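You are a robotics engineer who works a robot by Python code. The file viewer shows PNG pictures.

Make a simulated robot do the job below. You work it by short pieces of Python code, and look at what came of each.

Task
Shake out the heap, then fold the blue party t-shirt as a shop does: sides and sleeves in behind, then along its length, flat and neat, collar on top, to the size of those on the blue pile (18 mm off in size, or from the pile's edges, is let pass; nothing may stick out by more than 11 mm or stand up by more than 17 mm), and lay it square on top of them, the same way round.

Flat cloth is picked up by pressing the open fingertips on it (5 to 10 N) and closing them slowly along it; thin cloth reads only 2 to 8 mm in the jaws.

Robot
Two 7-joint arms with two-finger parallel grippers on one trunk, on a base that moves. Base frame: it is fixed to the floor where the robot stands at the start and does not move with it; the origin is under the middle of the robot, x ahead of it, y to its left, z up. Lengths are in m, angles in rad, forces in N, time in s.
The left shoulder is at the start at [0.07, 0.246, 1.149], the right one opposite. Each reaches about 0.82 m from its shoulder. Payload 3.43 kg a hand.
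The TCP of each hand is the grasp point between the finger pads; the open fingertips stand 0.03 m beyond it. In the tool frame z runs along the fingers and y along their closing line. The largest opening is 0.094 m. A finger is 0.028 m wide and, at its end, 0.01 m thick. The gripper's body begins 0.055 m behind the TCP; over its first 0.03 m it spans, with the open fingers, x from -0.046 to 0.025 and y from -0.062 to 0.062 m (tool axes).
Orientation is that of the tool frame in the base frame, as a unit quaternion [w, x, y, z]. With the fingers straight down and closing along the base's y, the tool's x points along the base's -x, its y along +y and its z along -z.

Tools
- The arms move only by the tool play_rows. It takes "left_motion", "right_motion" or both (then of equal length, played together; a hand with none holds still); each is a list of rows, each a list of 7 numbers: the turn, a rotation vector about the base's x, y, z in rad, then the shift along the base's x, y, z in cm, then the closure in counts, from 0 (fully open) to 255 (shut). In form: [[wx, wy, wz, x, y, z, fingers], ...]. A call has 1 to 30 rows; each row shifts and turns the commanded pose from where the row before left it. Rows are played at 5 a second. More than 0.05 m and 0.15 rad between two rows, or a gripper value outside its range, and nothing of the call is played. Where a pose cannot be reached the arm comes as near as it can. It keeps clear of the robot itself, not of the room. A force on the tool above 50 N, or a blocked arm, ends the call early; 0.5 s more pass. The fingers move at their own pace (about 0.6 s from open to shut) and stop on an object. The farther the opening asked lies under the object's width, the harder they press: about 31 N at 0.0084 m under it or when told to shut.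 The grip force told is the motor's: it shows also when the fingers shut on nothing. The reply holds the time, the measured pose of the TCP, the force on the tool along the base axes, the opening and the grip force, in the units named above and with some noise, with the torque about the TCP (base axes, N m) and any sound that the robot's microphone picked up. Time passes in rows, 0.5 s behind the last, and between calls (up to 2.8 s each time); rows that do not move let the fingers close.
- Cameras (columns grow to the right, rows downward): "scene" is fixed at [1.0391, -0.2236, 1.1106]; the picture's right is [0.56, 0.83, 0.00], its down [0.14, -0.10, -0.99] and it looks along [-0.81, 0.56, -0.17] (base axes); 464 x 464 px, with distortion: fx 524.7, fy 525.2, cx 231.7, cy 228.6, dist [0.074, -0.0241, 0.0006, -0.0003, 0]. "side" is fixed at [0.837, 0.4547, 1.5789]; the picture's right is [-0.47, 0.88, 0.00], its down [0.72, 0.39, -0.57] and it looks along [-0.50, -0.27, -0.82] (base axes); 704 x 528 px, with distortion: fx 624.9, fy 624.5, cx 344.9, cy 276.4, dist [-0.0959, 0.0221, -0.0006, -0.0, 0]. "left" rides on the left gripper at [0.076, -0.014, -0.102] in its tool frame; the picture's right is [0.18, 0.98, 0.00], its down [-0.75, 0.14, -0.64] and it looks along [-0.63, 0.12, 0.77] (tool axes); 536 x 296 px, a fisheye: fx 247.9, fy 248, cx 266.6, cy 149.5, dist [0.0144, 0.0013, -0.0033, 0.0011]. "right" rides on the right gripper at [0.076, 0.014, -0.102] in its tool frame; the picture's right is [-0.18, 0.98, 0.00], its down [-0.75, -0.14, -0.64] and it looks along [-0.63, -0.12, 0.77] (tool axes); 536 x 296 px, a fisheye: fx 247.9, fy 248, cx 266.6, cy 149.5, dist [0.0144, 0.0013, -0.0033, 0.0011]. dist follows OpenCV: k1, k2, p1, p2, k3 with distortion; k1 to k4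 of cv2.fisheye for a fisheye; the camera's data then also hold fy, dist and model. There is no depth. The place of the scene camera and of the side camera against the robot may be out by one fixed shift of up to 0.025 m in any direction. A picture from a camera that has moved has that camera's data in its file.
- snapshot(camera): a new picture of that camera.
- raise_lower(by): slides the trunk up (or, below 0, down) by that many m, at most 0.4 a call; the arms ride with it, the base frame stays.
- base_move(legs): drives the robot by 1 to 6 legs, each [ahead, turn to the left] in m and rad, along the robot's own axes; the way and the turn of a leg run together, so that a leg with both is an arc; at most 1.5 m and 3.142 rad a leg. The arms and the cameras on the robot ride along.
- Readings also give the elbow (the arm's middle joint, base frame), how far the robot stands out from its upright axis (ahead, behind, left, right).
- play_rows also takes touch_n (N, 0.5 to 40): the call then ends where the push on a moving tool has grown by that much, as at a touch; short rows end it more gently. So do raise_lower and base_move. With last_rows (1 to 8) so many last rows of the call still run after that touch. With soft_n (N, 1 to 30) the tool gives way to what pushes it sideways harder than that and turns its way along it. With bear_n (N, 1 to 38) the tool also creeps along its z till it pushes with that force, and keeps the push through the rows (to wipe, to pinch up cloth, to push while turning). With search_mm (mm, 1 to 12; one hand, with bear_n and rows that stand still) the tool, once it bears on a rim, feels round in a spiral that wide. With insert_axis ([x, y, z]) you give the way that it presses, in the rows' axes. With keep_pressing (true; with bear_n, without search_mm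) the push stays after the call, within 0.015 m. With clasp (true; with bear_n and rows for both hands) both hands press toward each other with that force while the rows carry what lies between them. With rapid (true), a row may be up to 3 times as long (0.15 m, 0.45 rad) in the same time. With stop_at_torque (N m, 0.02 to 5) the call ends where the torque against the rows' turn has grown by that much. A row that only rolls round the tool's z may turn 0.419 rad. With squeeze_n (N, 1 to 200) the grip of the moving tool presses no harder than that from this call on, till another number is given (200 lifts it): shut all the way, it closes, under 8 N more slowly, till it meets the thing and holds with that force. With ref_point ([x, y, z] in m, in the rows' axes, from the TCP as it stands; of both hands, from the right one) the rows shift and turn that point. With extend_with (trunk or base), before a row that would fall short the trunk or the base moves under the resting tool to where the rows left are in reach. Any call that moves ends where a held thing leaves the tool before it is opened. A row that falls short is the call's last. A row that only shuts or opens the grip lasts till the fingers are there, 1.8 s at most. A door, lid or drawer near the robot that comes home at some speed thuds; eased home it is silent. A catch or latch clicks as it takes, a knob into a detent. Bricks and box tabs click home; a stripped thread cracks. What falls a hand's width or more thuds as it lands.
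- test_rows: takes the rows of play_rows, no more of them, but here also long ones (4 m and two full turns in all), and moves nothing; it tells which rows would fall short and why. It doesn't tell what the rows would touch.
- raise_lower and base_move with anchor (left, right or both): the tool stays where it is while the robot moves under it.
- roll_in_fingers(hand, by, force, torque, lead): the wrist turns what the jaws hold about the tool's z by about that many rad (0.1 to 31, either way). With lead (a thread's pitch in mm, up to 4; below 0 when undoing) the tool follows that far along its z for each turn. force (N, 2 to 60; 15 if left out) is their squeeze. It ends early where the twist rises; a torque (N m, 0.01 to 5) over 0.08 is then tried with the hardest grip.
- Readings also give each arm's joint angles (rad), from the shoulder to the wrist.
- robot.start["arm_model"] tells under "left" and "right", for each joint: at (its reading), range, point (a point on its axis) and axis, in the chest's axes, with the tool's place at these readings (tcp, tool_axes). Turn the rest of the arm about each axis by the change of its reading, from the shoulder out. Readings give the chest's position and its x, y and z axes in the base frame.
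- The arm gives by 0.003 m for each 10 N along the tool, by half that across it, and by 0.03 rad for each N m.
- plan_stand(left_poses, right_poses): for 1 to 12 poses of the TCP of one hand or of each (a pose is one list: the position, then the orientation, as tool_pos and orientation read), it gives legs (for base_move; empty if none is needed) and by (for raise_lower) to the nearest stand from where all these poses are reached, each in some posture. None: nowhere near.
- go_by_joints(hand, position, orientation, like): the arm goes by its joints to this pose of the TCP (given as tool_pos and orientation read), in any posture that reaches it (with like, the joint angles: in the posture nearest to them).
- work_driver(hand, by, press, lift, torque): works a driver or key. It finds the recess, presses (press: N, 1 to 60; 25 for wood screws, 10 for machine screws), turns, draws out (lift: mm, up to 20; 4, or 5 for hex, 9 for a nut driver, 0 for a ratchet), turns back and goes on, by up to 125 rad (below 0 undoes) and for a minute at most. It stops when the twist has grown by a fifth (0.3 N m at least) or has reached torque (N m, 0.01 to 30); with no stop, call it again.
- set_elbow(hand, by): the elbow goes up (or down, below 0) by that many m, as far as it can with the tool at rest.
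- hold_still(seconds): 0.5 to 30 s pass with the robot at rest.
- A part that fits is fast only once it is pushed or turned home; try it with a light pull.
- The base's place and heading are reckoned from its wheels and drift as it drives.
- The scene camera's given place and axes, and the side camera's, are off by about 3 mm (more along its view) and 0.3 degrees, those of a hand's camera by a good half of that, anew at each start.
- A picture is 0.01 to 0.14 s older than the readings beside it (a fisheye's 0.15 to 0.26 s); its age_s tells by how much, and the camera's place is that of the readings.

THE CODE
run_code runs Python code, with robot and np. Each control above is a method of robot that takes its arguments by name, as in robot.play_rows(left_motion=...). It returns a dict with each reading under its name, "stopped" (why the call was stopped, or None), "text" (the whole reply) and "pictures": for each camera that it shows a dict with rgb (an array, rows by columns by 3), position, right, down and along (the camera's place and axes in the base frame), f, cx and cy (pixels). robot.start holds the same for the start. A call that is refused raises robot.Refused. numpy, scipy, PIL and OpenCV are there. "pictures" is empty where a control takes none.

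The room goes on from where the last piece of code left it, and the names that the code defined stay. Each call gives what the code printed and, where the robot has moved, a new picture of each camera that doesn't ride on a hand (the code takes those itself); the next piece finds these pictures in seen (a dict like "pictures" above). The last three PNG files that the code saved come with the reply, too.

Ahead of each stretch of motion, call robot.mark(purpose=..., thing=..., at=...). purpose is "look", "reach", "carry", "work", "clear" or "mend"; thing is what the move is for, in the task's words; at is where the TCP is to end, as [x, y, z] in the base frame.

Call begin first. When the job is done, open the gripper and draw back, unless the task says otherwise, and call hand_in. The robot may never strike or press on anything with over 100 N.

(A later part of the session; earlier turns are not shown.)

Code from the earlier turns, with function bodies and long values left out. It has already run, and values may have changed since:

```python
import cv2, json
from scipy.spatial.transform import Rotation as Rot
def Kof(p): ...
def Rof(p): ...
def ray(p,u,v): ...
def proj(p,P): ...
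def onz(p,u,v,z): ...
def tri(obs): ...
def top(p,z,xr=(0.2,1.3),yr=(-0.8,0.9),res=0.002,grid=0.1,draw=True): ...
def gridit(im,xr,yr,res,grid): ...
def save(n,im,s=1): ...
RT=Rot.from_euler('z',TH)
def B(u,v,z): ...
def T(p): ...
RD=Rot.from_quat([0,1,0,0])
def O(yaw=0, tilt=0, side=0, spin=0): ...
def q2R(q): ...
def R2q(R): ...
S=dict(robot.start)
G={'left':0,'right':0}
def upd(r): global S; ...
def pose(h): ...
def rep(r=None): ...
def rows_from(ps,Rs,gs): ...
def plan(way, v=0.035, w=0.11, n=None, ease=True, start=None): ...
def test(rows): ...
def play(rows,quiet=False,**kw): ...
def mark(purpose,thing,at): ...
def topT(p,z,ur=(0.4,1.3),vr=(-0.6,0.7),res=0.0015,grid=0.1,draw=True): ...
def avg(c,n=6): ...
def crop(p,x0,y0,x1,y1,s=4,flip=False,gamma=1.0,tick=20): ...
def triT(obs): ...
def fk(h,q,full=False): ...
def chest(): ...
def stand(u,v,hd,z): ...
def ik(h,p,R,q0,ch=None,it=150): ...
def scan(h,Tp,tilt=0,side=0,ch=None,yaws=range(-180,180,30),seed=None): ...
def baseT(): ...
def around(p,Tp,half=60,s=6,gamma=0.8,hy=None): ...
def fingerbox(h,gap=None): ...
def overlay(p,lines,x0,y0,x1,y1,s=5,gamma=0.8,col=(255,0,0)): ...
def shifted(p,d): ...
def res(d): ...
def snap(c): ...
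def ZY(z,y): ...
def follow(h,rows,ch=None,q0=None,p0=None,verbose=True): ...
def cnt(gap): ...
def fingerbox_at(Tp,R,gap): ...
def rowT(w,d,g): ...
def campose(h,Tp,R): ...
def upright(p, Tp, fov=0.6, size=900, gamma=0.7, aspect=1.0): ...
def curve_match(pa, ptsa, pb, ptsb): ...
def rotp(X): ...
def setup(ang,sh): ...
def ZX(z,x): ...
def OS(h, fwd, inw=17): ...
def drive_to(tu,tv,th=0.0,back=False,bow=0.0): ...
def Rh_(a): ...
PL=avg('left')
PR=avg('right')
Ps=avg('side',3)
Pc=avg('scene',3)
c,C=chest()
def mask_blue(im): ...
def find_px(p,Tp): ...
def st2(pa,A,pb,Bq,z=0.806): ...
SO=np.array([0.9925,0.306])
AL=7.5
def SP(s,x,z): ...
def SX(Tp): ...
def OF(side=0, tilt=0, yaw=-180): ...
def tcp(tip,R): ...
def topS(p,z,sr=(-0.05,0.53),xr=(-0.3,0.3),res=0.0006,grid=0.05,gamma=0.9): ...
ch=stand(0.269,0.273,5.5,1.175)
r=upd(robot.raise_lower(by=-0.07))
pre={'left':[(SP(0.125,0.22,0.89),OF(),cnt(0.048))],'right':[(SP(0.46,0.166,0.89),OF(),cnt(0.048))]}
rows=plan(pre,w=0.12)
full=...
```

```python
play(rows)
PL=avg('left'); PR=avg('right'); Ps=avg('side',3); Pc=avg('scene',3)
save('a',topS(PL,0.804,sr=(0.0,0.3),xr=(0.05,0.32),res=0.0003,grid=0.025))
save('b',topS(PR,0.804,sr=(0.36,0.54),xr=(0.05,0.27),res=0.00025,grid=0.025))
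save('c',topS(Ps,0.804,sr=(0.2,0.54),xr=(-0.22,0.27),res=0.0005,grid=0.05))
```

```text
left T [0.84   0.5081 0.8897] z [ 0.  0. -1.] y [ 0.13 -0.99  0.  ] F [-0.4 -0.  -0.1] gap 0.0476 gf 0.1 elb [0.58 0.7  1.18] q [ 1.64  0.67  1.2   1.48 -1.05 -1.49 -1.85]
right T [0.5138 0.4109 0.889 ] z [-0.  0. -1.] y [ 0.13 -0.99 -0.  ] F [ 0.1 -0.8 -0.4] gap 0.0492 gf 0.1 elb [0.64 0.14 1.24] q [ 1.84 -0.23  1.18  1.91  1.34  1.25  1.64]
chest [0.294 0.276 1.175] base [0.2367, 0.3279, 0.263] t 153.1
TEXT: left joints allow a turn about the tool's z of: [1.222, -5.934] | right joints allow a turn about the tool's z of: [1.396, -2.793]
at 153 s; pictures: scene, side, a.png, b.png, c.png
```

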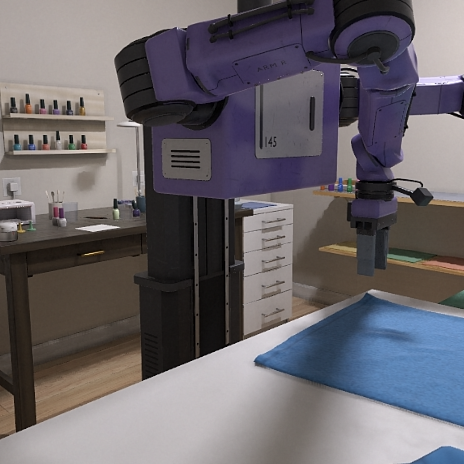

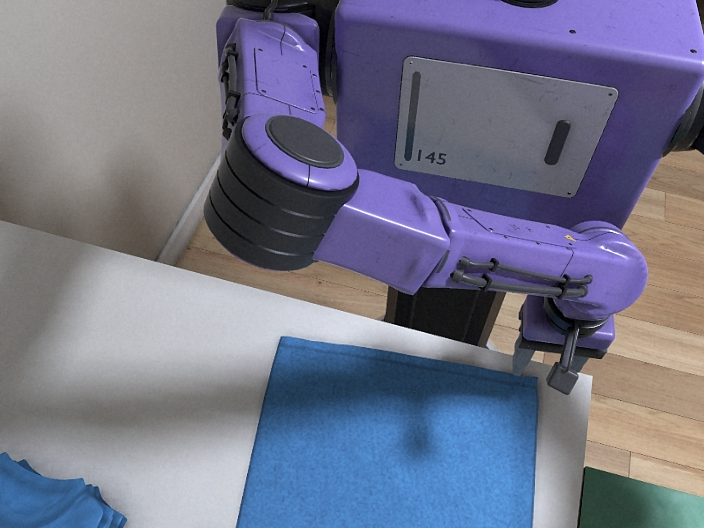

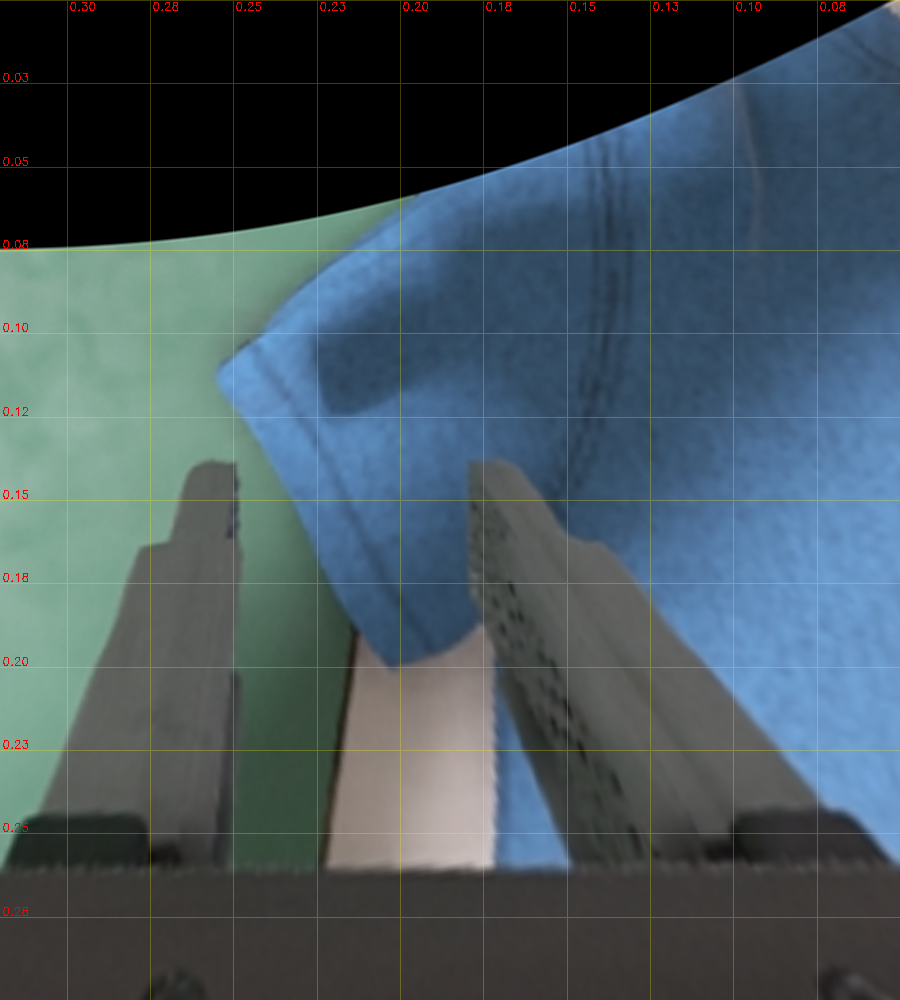

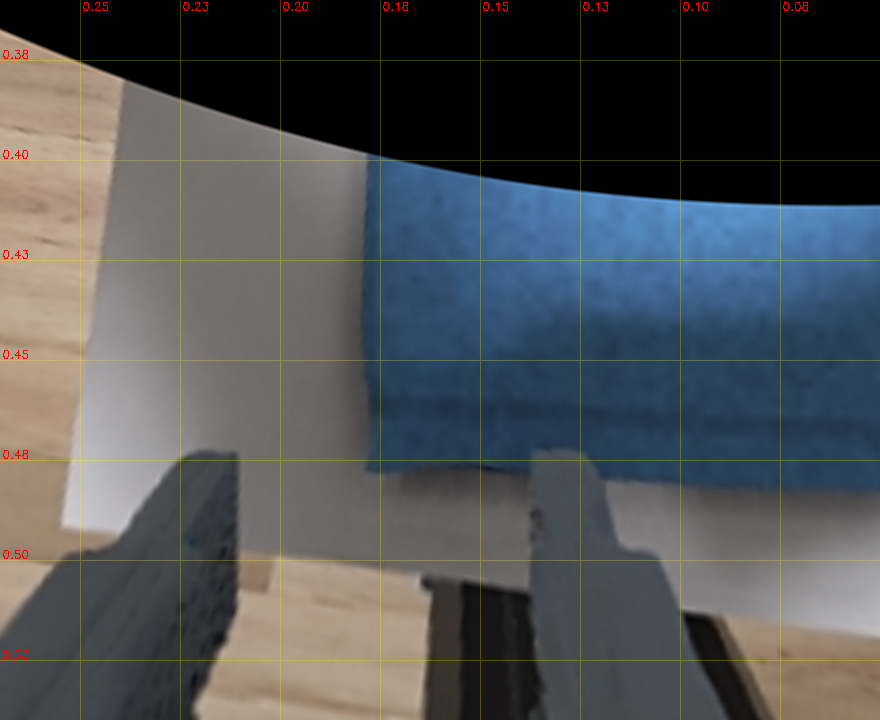

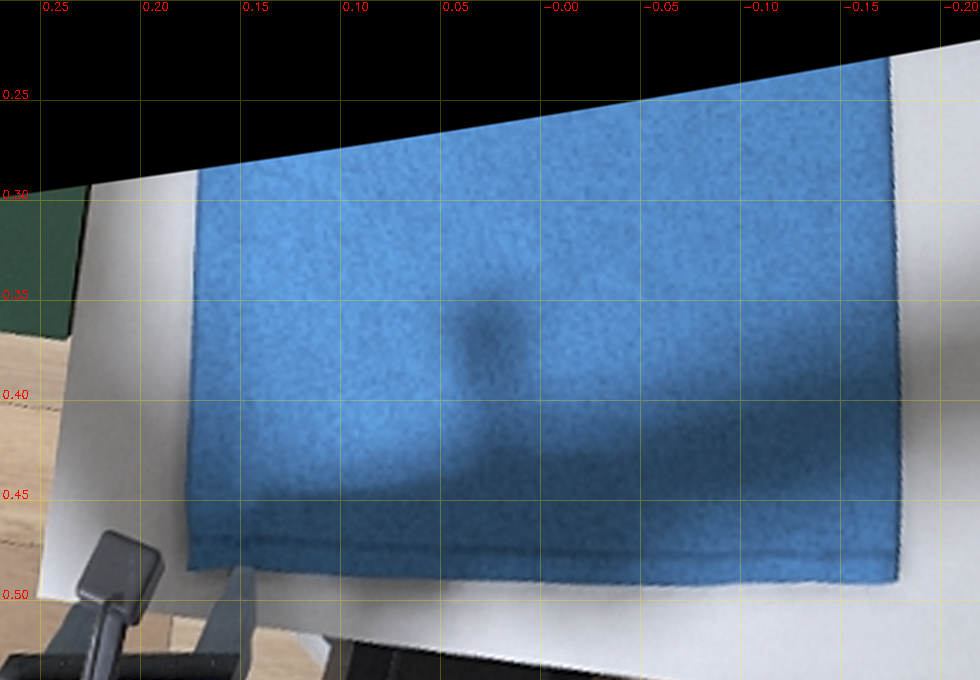

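```python
rows=plan({'left':[(SP(0.134,0.2305,0.843),OF(),cnt(0.051))],'right':[(SP(0.459,0.170,0.843),OF(),cnt(0.048))]},v=0.02)
for r_ in rows['left']: r_[6]=cnt(0.051)
play(rows,quiet=True)
r=play({h:[[0,0,0,0,0,0,G[h]]]*8 for h in('left','right')},bear_n=7)
PL=avg('left',3); PR=avg('right',3)
save('a',np.vstack([crop(PL,130,20,400,180,4,True,0.7),crop(PR,130,20,400,180,4,True,0.7)]))
```

```text
left T [0.8293 0.5173 0.8314] z [ 0.   -0.01 -1.  ] y [ 0.13 -0.99  0.01] F [-0.5  1.6  7.9] gap 0.0503 gf 0.2 elb [0.58 0.7  1.15] q [ 1.53  0.67  1.18  1.46 -1.17 -1.36 -1.9 ]
right T [0.5143 0.4148 0.832 ] z [ 0.01 -0.01 -1.  ] y [ 0.14 -0.99  0.01] F [1.5 0.3 9.6] gap 0.0491 gf 0.0 elb [0.64 0.16 1.2 ] q [ 1.73 -0.3   1.06  1.81  1.27  1.18  1.67]
chest [0.293 0.276 1.175] base [0.2367, 0.3279, 0.263] t 156.3
TEXT: left joints allow a turn about the tool's z of: [1.047, -6.109] | right joints allow a turn about the tool's z of: [2.618, -2.967]
at 156 s; pictures: scene, side, a.png
```

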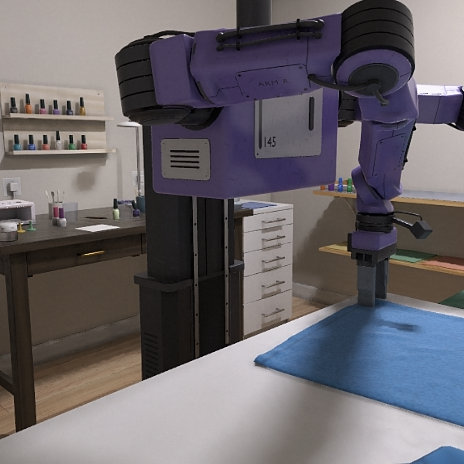

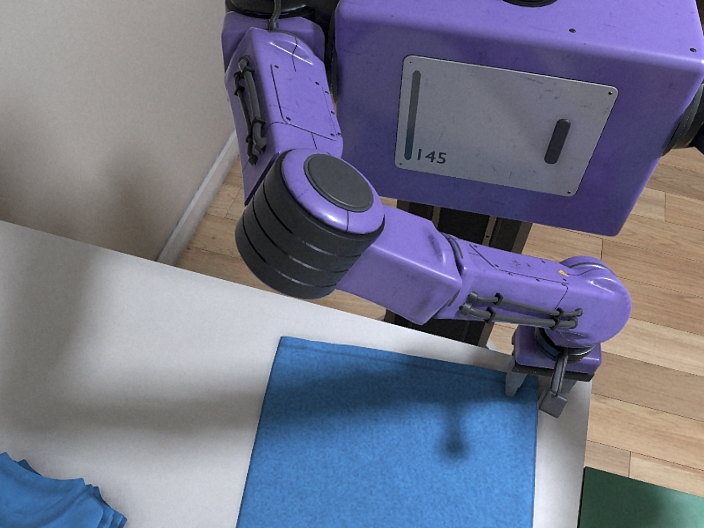

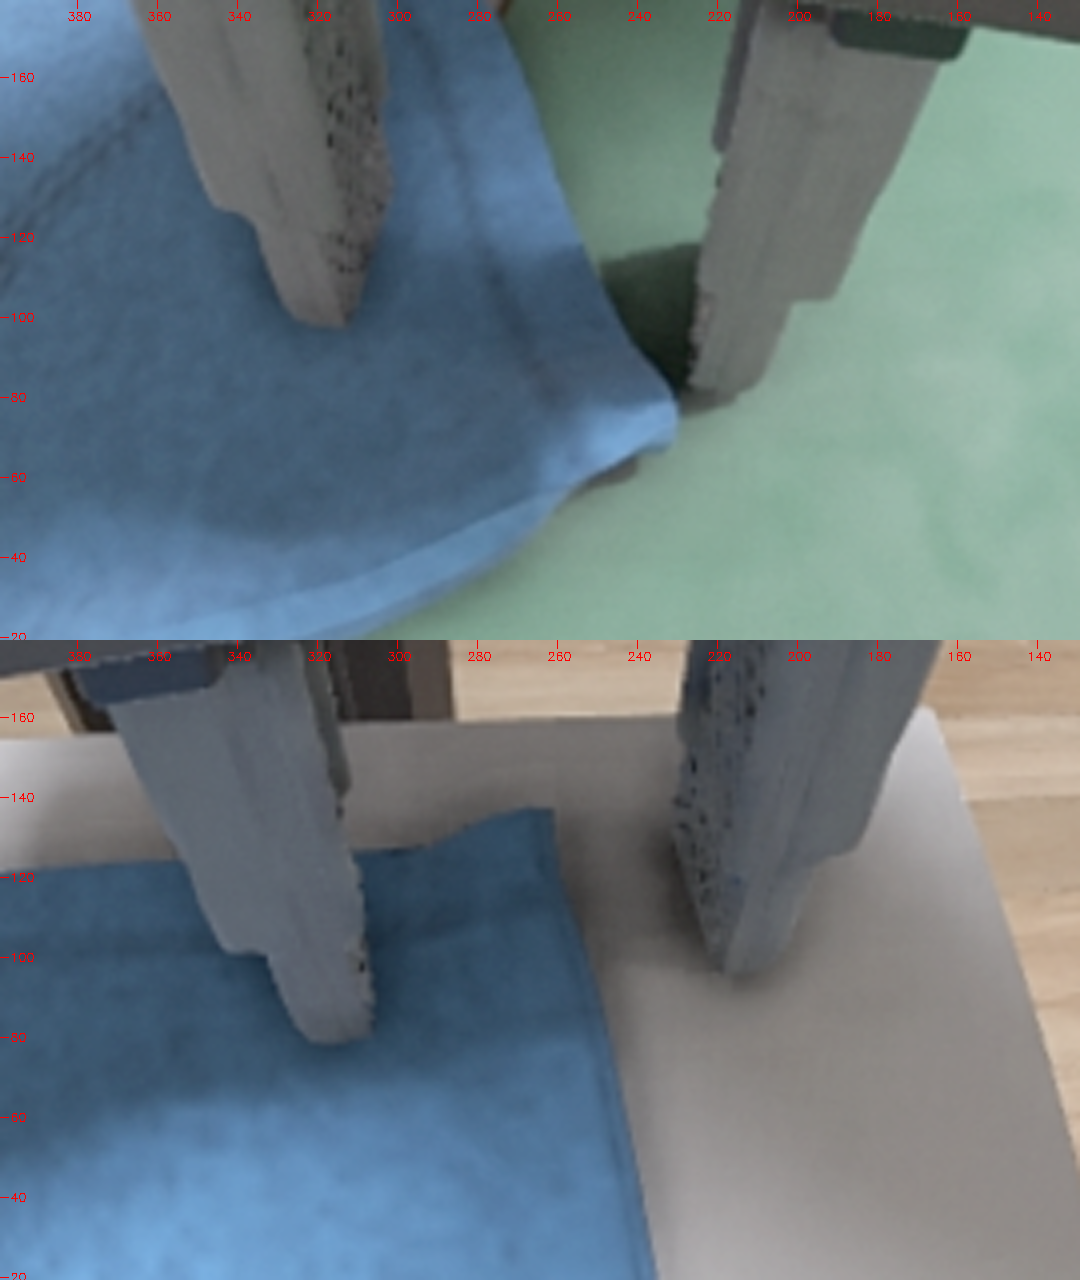

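```python
def rowS(ds,dx,dz,g,w=(0,0,0)):
    d=SP(ds,dx,dz)-SP(0,0,0); return rowT(w,d,g)
def pinch_rows(g0,dirsx,n=8,gend=0.004,follow_=1.0):
    # dirsx: unit (ds,dx) from the sweeping finger toward the pinning one
    gaps=np.r_[np.linspace(g0,0.014,n+1)[1:],0.0]; tot=(g0-gend)/2*follow_
    real=np.r_[g0,gaps[:-1],gend]; sh=-np.diff(real)/2*follow_
    gl=[cnt(g0)]+[cnt(x) for x in gaps]; sh=np.r_[sh,0]
    rows=[rowS(dirsx[0]*d,dirsx[1]*d,0,g) for d,g in zip(sh,gl)]
    return rows+[[0,0,0,0,0,0,255]]*2
rows={'left':pinch_rows(0.051,(0,-1)),'right':pinch_rows(0.048,(0,-1))}
mark('reach','left sleeve and hem corner of the blue party t-shirt',SP(0.134,0.207,0.832))
r=play(rows,bear_n=7)
PL=avg('left',3); PR=avg('right',3)
save('a',np.vstack([crop(PL,130,20,400,180,4,True,0.7),crop(PR,130,20,400,180,4,True,0.7)]))
for h in('left','right'): print(SX(T(pose(h)[0])).round(4))
```

```text
left T [0.8322 0.4942 0.8317] z [ 0. -0. -1.] y [ 0.13 -0.99  0.  ] F [-0.9  1.1  7.2] gap 0.003 gf 30.7 elb [0.59 0.68 1.16] q [ 1.55  0.61  1.16  1.44 -1.15 -1.36 -1.86]
right T [0.5172 0.3938 0.8324] z [ 0.01  0.   -1.  ] y [ 0.13 -0.99 -0.  ] F [0.6 1.1 6.4] gap 0.0041 gf 5.5 elb [0.65 0.15 1.21] q [ 1.74 -0.24  1.05  1.9   1.24  1.16  1.71]
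chest [0.293 0.276 1.174] base [0.2367, 0.3279, 0.263] t 163.8
TEXT: left joints allow a turn about the tool's z of: [1.222, -6.109] | right joints allow a turn about the tool's z of: [2.967, -4.712]
[0.1343 0.2075 0.8317]
[0.4598 0.1491 0.8324]
at 164 s; pictures: scene, side, a.png
```

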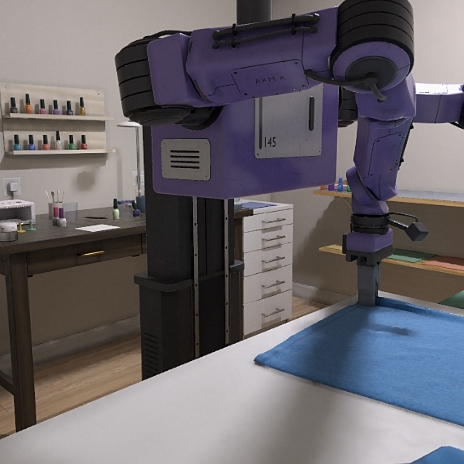

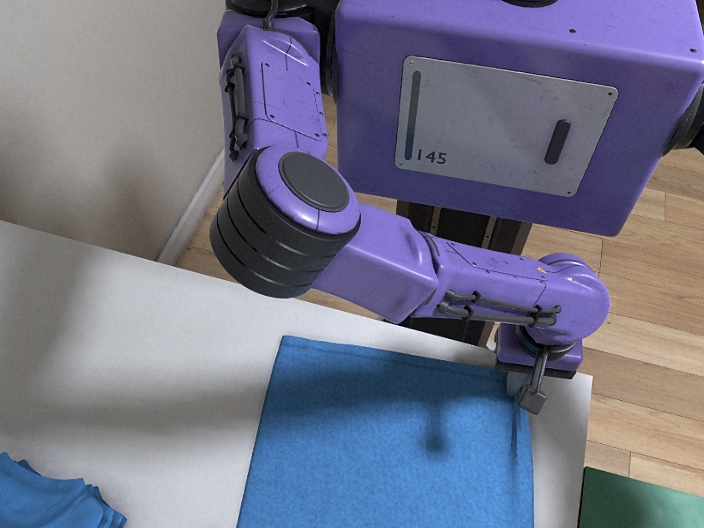

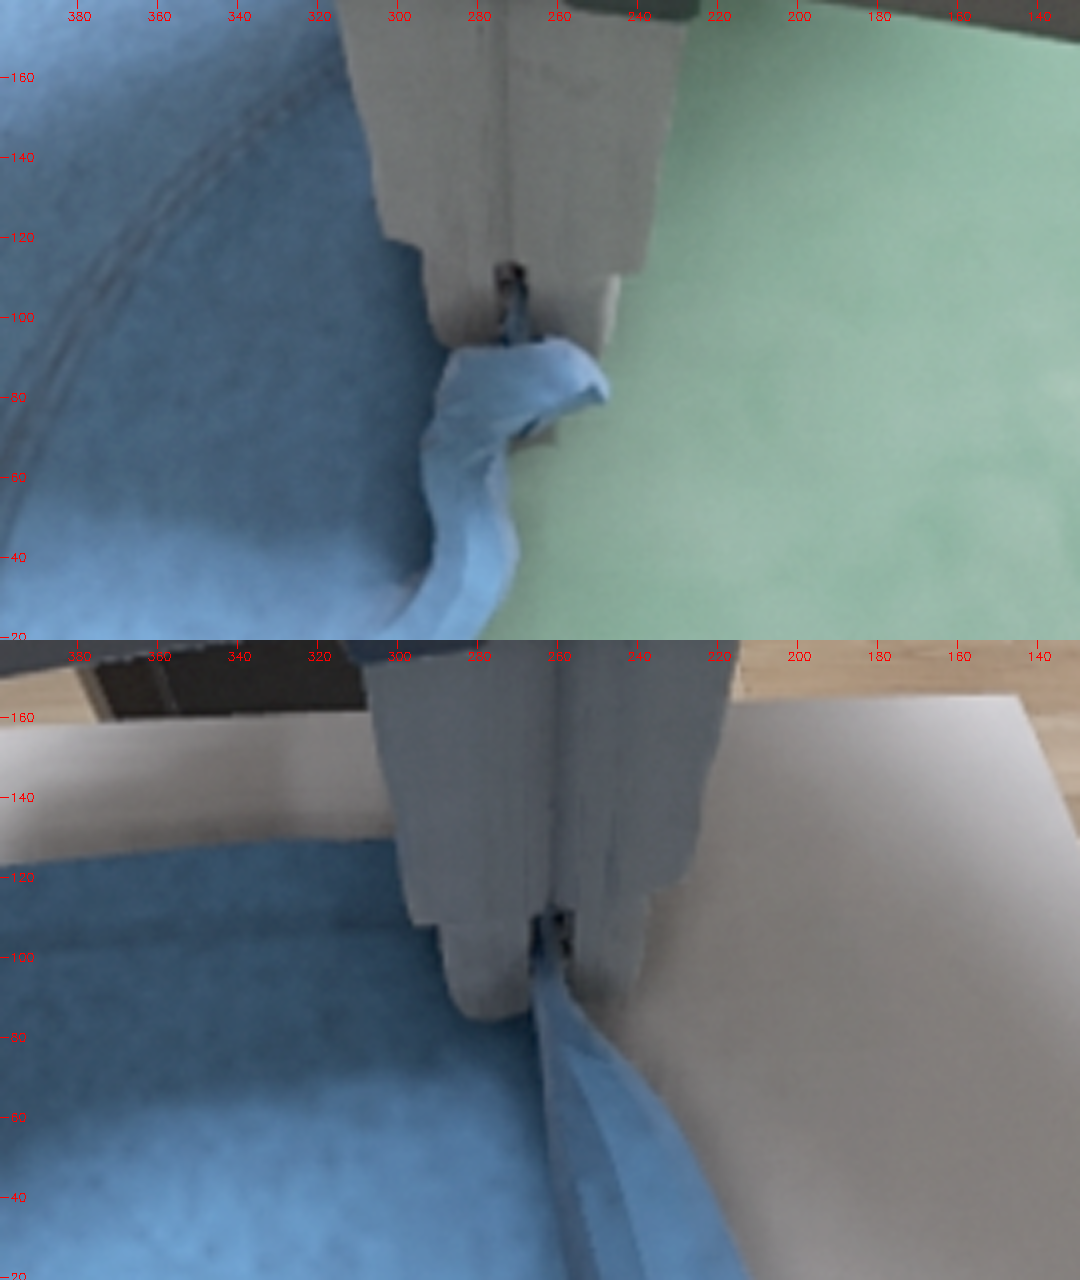

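```python
def tipS(h):
    p,R=pose(h); return SX(T(p+R.apply([0,0,0.03])))
def arc(p0,p1,H,Rf,K=6):
    out=[]
    for k in range(1,K+1):
        t=k/K; c=(1-np.cos(np.pi*t))/2
        s=p0[0]+(p1[0]-p0[0])*c; x=p0[1]+(p1[1]-p0[1])*c; z=p0[2]+(p1[2]-p0[2])*c+H*np.sin(np.pi*t)
        R=Rf(c); out.append((tcp(SP(s,x,z),R),R))
    return out
tl,tr=tipS('left'),tipS('right'); print(tl,tr)
for ft in (10,15,20):
    way={'left':arc(tl,(tl[0]-0.001,-0.0145,0.815),0.075,lambda c:OF(25*c,ft*c)),'right':arc(tr,(tr[0]+0.001,0.044,0.812),0.035,lambda c:OF(28*c))}
    rows=plan(way,v=0.018); print(ft,len(rows['left']),test(rows))
```

```text
[0.134289   0.20747051 0.80170006] [0.45960826 0.14911103 0.8024006 ]
10 19 left hand would fall short: row 18, 19 (row 18: the arm would meet the robot's body; short by 0.008 m and 0.0 rad; the last pose is in reach with the trunk moved by -0.05 m; with extend_with the robot looks for a place from which the rows are in reach)
15 19 every row is in reach
20 19 every row is in reach
at 164 s; pictures: scene, side
```

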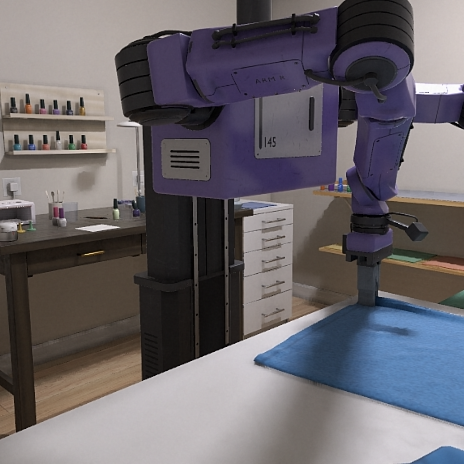

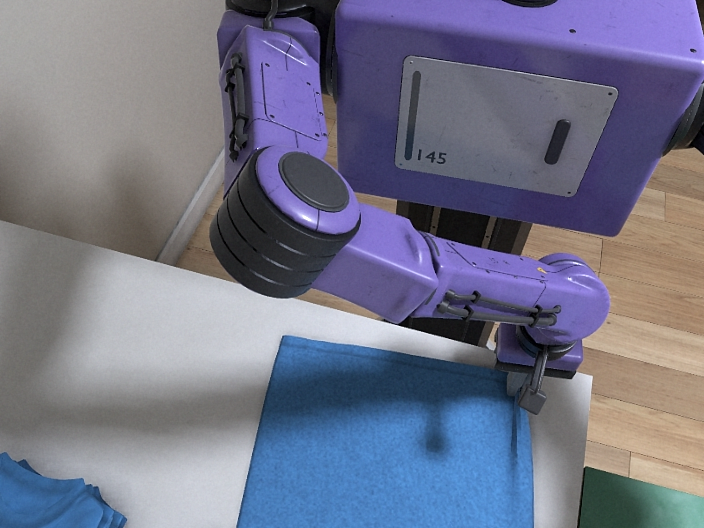

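```python
ft=18
way={'left':arc(tl,(tl[0]-0.001,-0.0145,0.817),0.075,lambda c:OF(25*c,ft*c)),'right':arc(tr,(tr[0]+0.001,0.044,0.814),0.035,lambda c:OF(28*c))}
rows=plan(way,v=0.018)
mark('work','fold the left side and sleeve of the blue party t-shirt in',way['left'][-1][0])
play(rows); print(tipS('left'),tipS('right'))
PL=avg('left',3); PR=avg('right',3); Ps=avg('side',3); Pc=avg('scene',3)
save('a',np.vstack([crop(PL,60,0,476,180,2.8,True,0.7),crop(PR,60,0,476,180,2.8,True,0.7)]))
save('b',topS(Ps,0.806,sr=(0.2,0.54),xr=(-0.22,0.27),res=0.0005,grid=0.05))
save('c',topS(PL,0.806,sr=(-0.03,0.5),xr=(-0.22,0.27),res=0.0006,grid=0.05))
```

```text
left T [0.8557 0.2602 0.8395] z [ 0.23  0.46 -0.86] y [ 0.25 -0.88 -0.4 ] F [-0.2  0.   0.1] gap 0.0027 gf 30.6 elb [0.61 0.41 1.13] q [ 1.47 -0.39  0.94  0.69 -1.1  -1.71 -1.33]
right T [0.5325 0.2744 0.8377] z [-0.06  0.46 -0.89] y [ 0.12 -0.88 -0.47] F [-0.5 -0.   1.9] gap 0.0042 gf 5.2 elb [ 0.65 -0.07  1.19] q [1.7  0.52 0.81 2.41 0.63 0.69 1.93]
chest [0.294 0.276 1.175] base [0.2367, 0.3279, 0.263] t 168.1
TEXT: left joints allow a turn about the tool's z of: [1.571, -4.363] | right joints allow a turn about the tool's z of: [3.142, -3.84]
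[ 0.13316384 -0.01492763  0.81366143] [0.46028111 0.04264333 0.81114097]
at 168 s; pictures: scene, side, a.png, b.png, c.png
```

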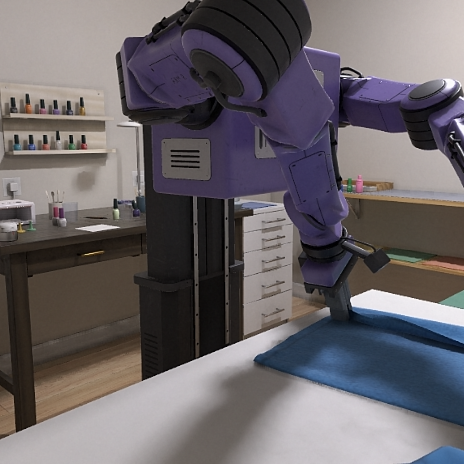

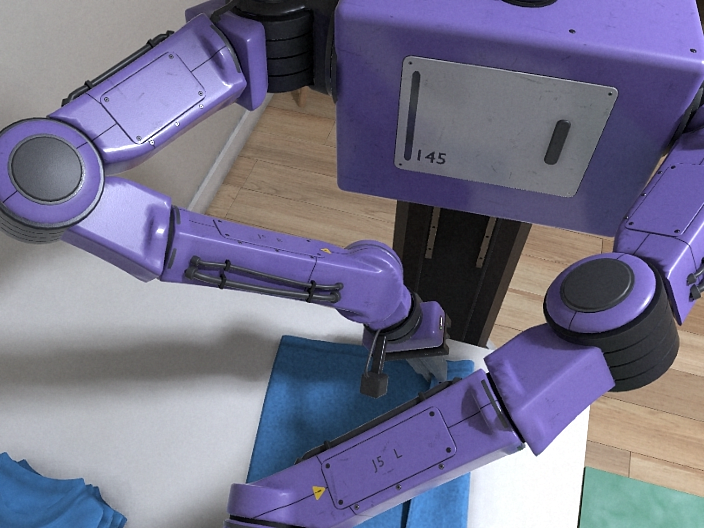

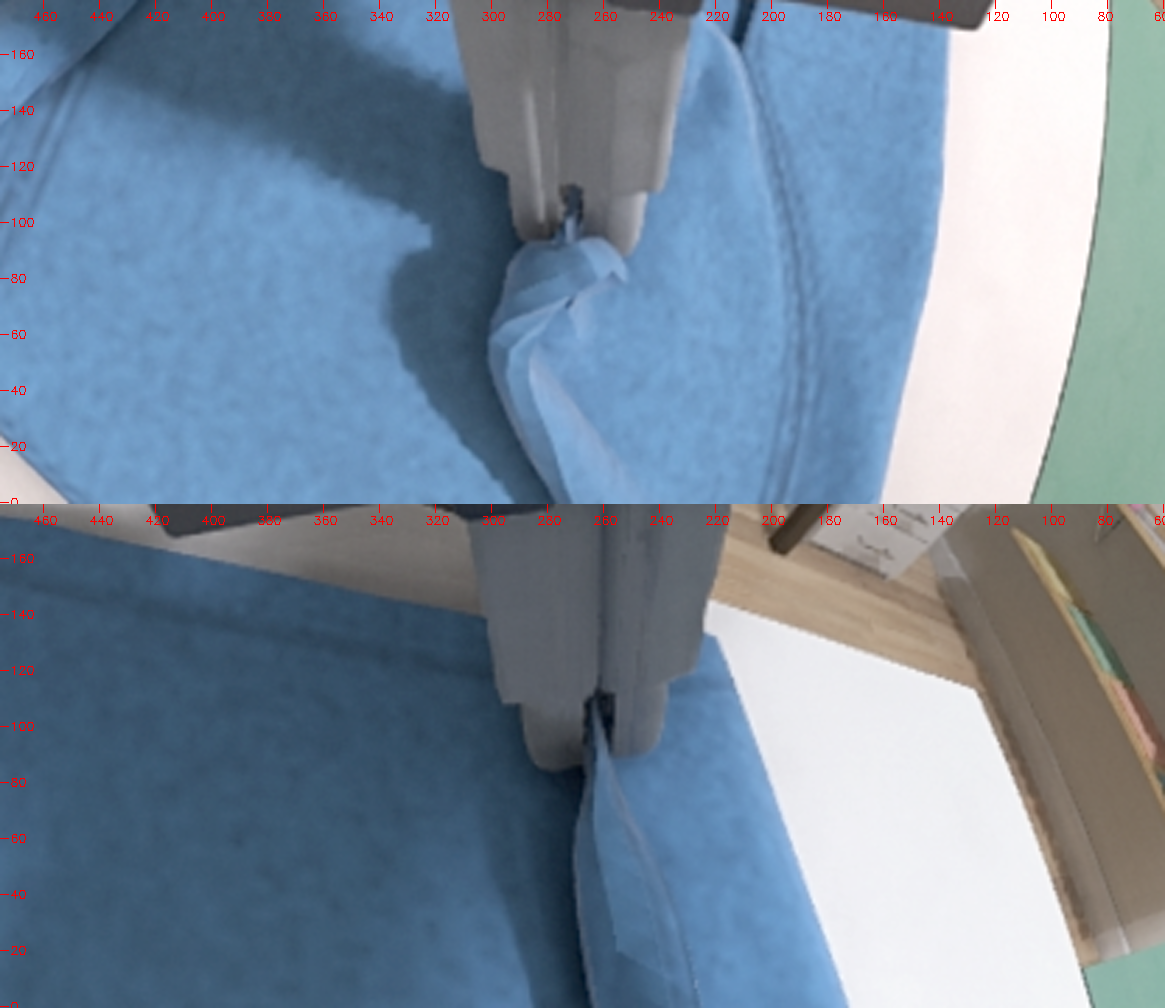

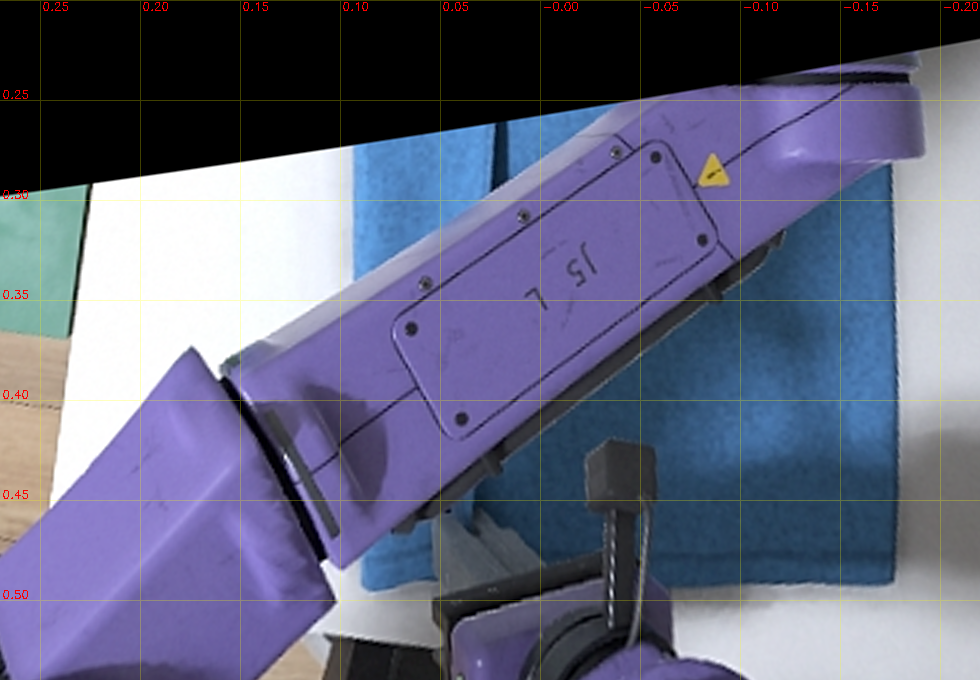

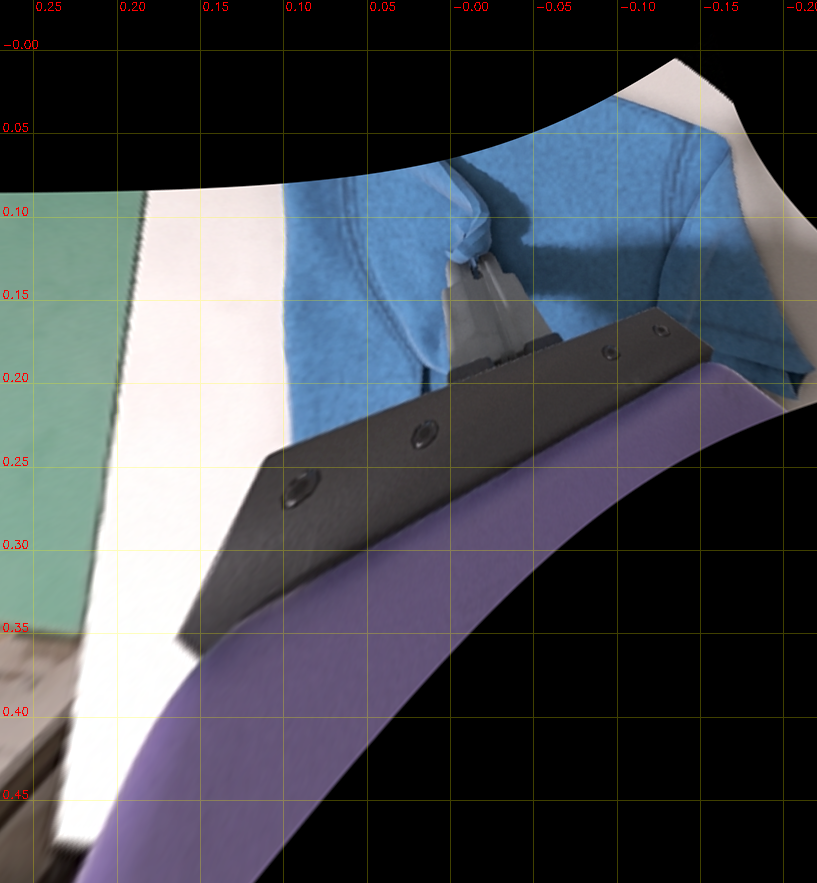

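```python
def release_rows(h,up_sign,gap=0.026,pre=(0,0,0)):
    # open while shifting along the closing line so that the lower finger stays
    p,R=pose(h); y=RT.inv().apply(R.apply([0,1,0])); y=y*np.sign(y[2]) if abs(y[2])>0.05 else y*up_sign
    d=y*(gap-S[h+'_finger_gap'])/2; pr=SP(*pre)-SP(0,0,0); g0=255
    rows=[rowT((0,0,0),pr,g0),rowT((0,0,0),d*0.5,g0),rowT((0,0,0),d*0.5,cnt(gap)),rowT((0,0,0),(0,0,0),cnt(gap))]
    return rows,(p+B(*(pr+d)),R)
r1={};st={}
r1['left'],st['left']=release_rows('left',1,pre=(0,-0.004,0.001)); r1['right'],st['right']=release_rows('right',1,pre=(0,0.001,0))
G0=dict(G); G['left']=G['right']=cnt(0.026)
Ra,Rb=OF(8,22),OF(20)
way={'left':[(tcp(SP(0.133,-0.04,0.835),Ra),Ra,cnt(0.026)),(SP(0.16,-0.01,0.93),OF(0,28),cnt(0.06)),((0.80,0.34,1.05),OF(0,35),0)],
     'right':[(tcp(SP(0.46,0.01,0.83),Rb),Rb,cnt(0.026)),(SP(0.42,-0.07,0.92),OF(8),cnt(0.05)),((0.70,0.02,1.02),OF(0,5),cnt(0.06))]}
r2=plan(way,start=st,v=0.03); G.update(G0)
rows={h:r1[h]+r2[h] for h in r1}; print(len(rows['left']),test(rows))
```

```text
20 right hand would fall short: row 10, 12 (row 10: joint 4 at its end (1 is at the shoulder); short by 0.021 m and 0.035 rad; another posture of the arm reaches the last pose; with extend_with the robot looks for a place from which the rows are in reach)
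at 168 s; pictures: scene, side
```

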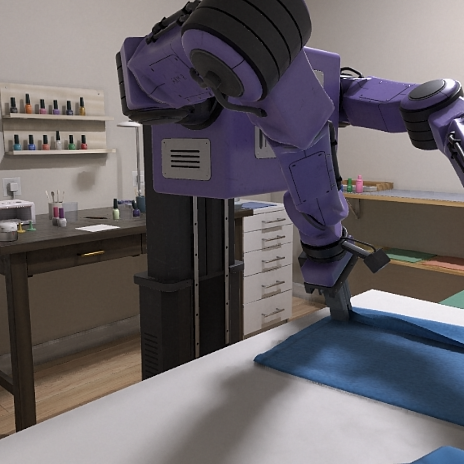

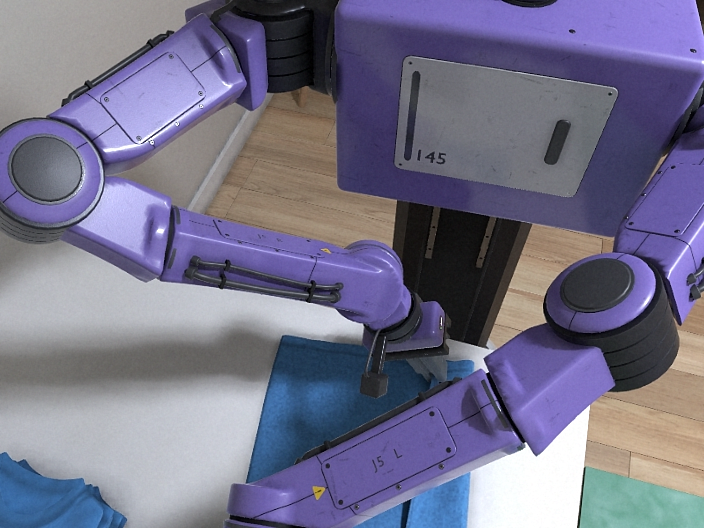

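```python
G['left']=G['right']=cnt(0.026)
Rb=OF(15,-5)
way={'left':[(tcp(SP(0.133,-0.04,0.835),Ra),Ra,cnt(0.026)),(SP(0.16,-0.01,0.93),OF(0,28),cnt(0.06)),((0.80,0.34,1.05),OF(0,35),0)],
     'right':[(tcp(SP(0.46,0.01,0.83),Rb),Rb,cnt(0.026)),(SP(0.38,-0.07,0.92),OF(4,-10),cnt(0.05)),((0.74,0.04,1.0),OF(0,5),cnt(0.06))]}
r2=plan(way,start=st,v=0.03); G.update(G0)
rows={h:r1[h]+r2[h] for h in r1}; t=test(rows); print(len(rows['left']),t)
if t.startswith('every'):
    mark('clear','left side of the blue party t-shirt',(0.80,0.34,1.05))
    play(rows)
    PL=avg('left',4); PR=avg('right',4); Ps=avg('side',3); Pc=avg('scene',3)
    save('a',topS(Ps,0.806,sr=(0.2,0.54),xr=(-0.22,0.27),res=0.0005,grid=0.05))
    save('b',topS(PL,0.806,sr=(-0.05,0.4),xr=(-0.27,0.2),res=0.0005,grid=0.05))
    save('c',crop(Pc,220,270,464,464,4.5,False,0.7,20))
```

```text
20 every row is in reach
left T [0.7997 0.3407 1.0496] z [ 0.56  0.07 -0.82] y [ 0.13 -0.99  0.  ] F [-0.4 -0.3 -1.2] gap 0.0924 gf 0.1 elb [0.58 0.62 1.32] q [ 2.15  0.38  1.11  1.96 -1.38 -1.4  -1.06]
right T [0.7404 0.0405 0.9997] z [ 0.08  0.02 -1.  ] y [ 0.12 -0.99 -0.01] F [ 0.3 -0.3 -0.5] gap 0.0602 gf 0.0 elb [ 0.51 -0.19  1.31] q [2.59 0.97 0.48 2.17 1.49 1.31 0.43]
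chest [0.294 0.276 1.175] base [0.2367, 0.3279, 0.263] t 172.9
TEXT: left joints allow a turn about the tool's z of: [1.92, -4.538] | right joints allow a turn about the tool's z of: [2.618, -3.316]
at 173 s; pictures: scene, side, a.png, b.png, c.png
```

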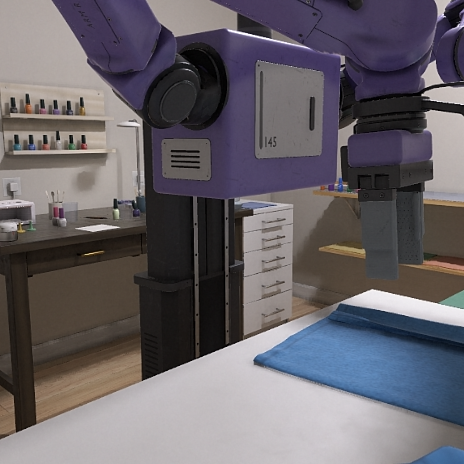

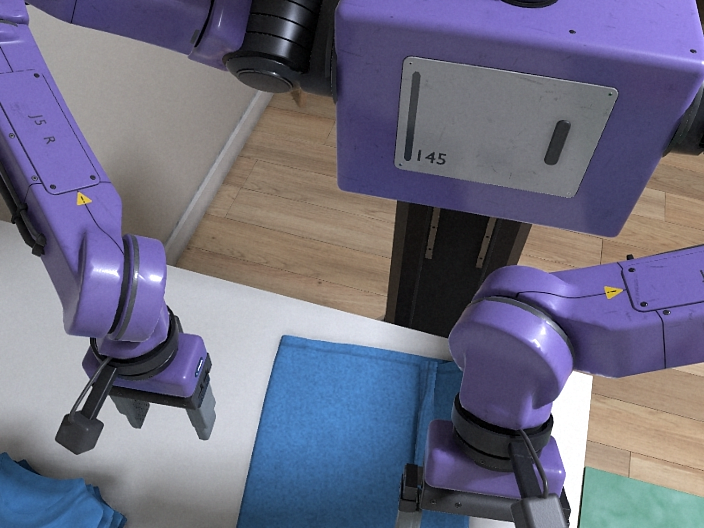

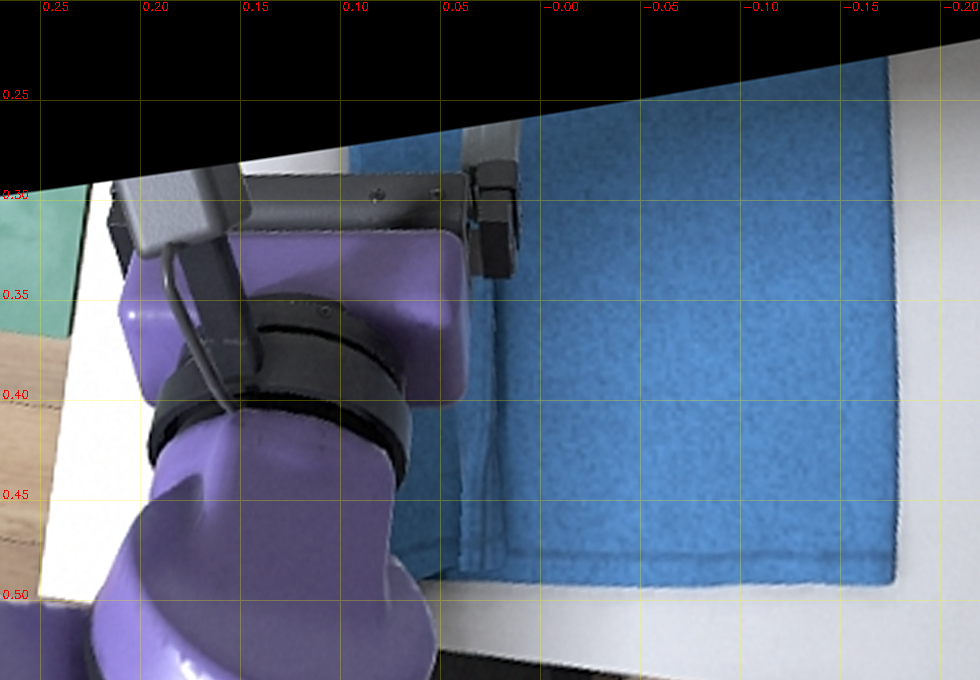

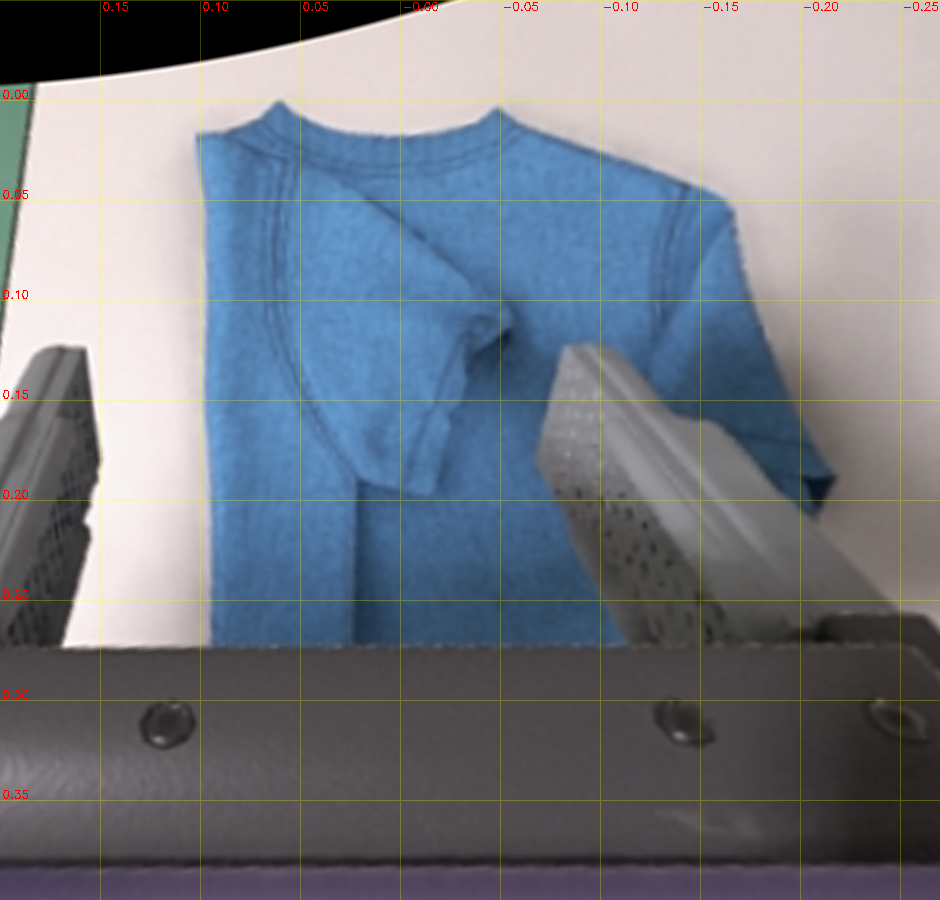

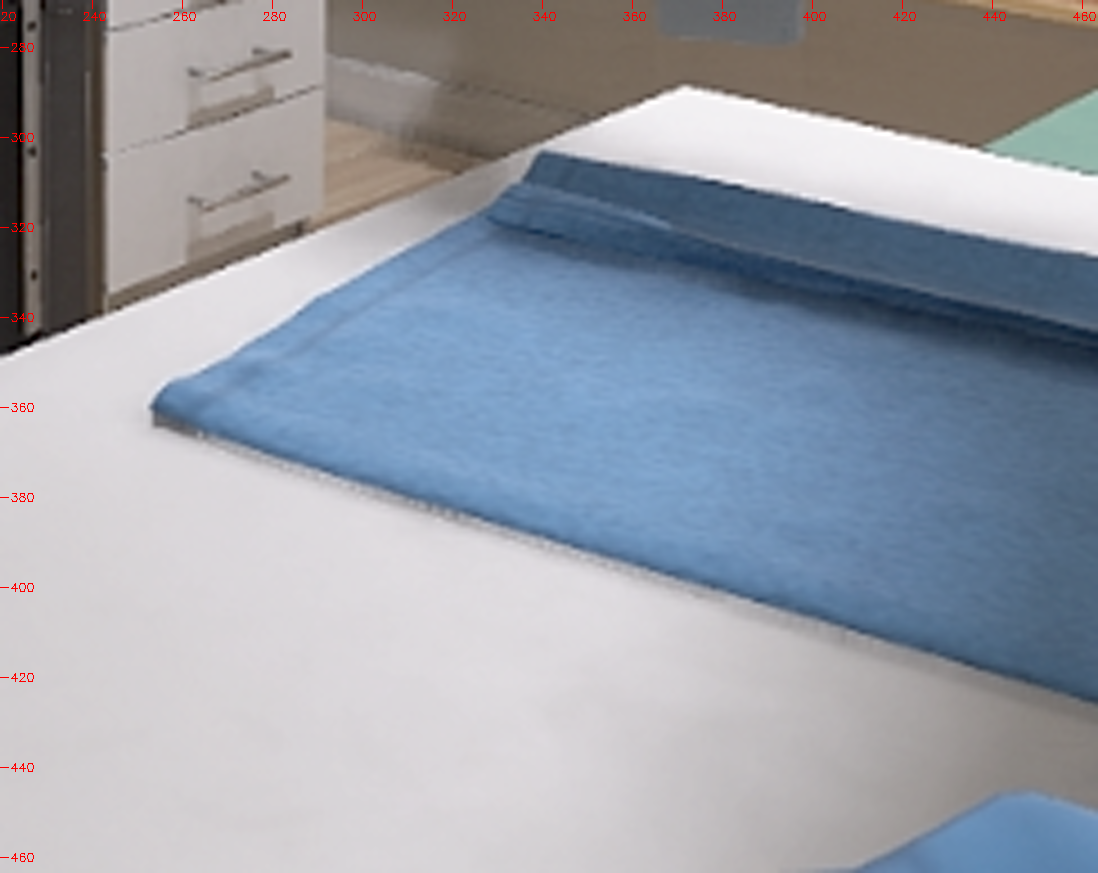

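```python
way={'right':[(SP(0.19,-0.17,0.95),OF(0,3),cnt(0.05)),(SP(0.15,-0.135,0.895),OF(),cnt(0.048))],
     'left':[((0.66,0.27,1.0),OF(0,12),cnt(0.07)),(SP(0.468,-0.166,0.89),OF(),cnt(0.048))]}
rows=plan(way,v=0.035); t=test(rows); print(len(rows['left']),t)
if t.startswith('every'):
    mark('reach','right sleeve and hem corner of the blue party t-shirt',SP(0.15,-0.135,0.835))
    play(rows)
    PL=avg('left',4); PR=avg('right',4); Ps=avg('side',3); Pc=avg('scene',3)
    save('a',topS(PR,0.808,sr=(0.04,0.28),xr=(-0.26,0.04),res=0.0003,grid=0.02))
    save('b',topS(PL,0.804,sr=(0.38,0.54),xr=(-0.26,0.1),res=0.0003,grid=0.02))
    save('c',topS(Ps,0.806,sr=(0.2,0.54),xr=(-0.22,0.27),res=0.0005,grid=0.05))
```

```text
14 every row is in reach
left T [0.5502 0.0809 0.89  ] z [ 0.  0. -1.] y [ 0.14 -0.99 -0.  ] F [-0.4 -0.2 -0.1] gap 0.049 gf 0.0 elb [0.61 0.41 1.12] q [ 1.37 -0.38  1.4   1.5  -1.2  -1.77 -0.62]
right T [0.8612 0.1529 0.8951] z [ 0.   -0.01 -1.  ] y [ 0.13 -0.99  0.01] F [0.4 0.1 0.5] gap 0.0472 gf 0.0 elb [ 0.65 -0.05  1.25] q [1.93 0.41 0.78 1.47 1.7  1.19 0.4 ]
chest [0.294 0.276 1.175] base [0.2367, 0.3279, 0.263] t 177.0
TEXT: left joints allow a turn about the tool's z of: [2.443, -3.665] | right joints allow a turn about the tool's z of: [2.618, -3.316]
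at 177 s; pictures: scene, side, a.png, b.png, c.png
```

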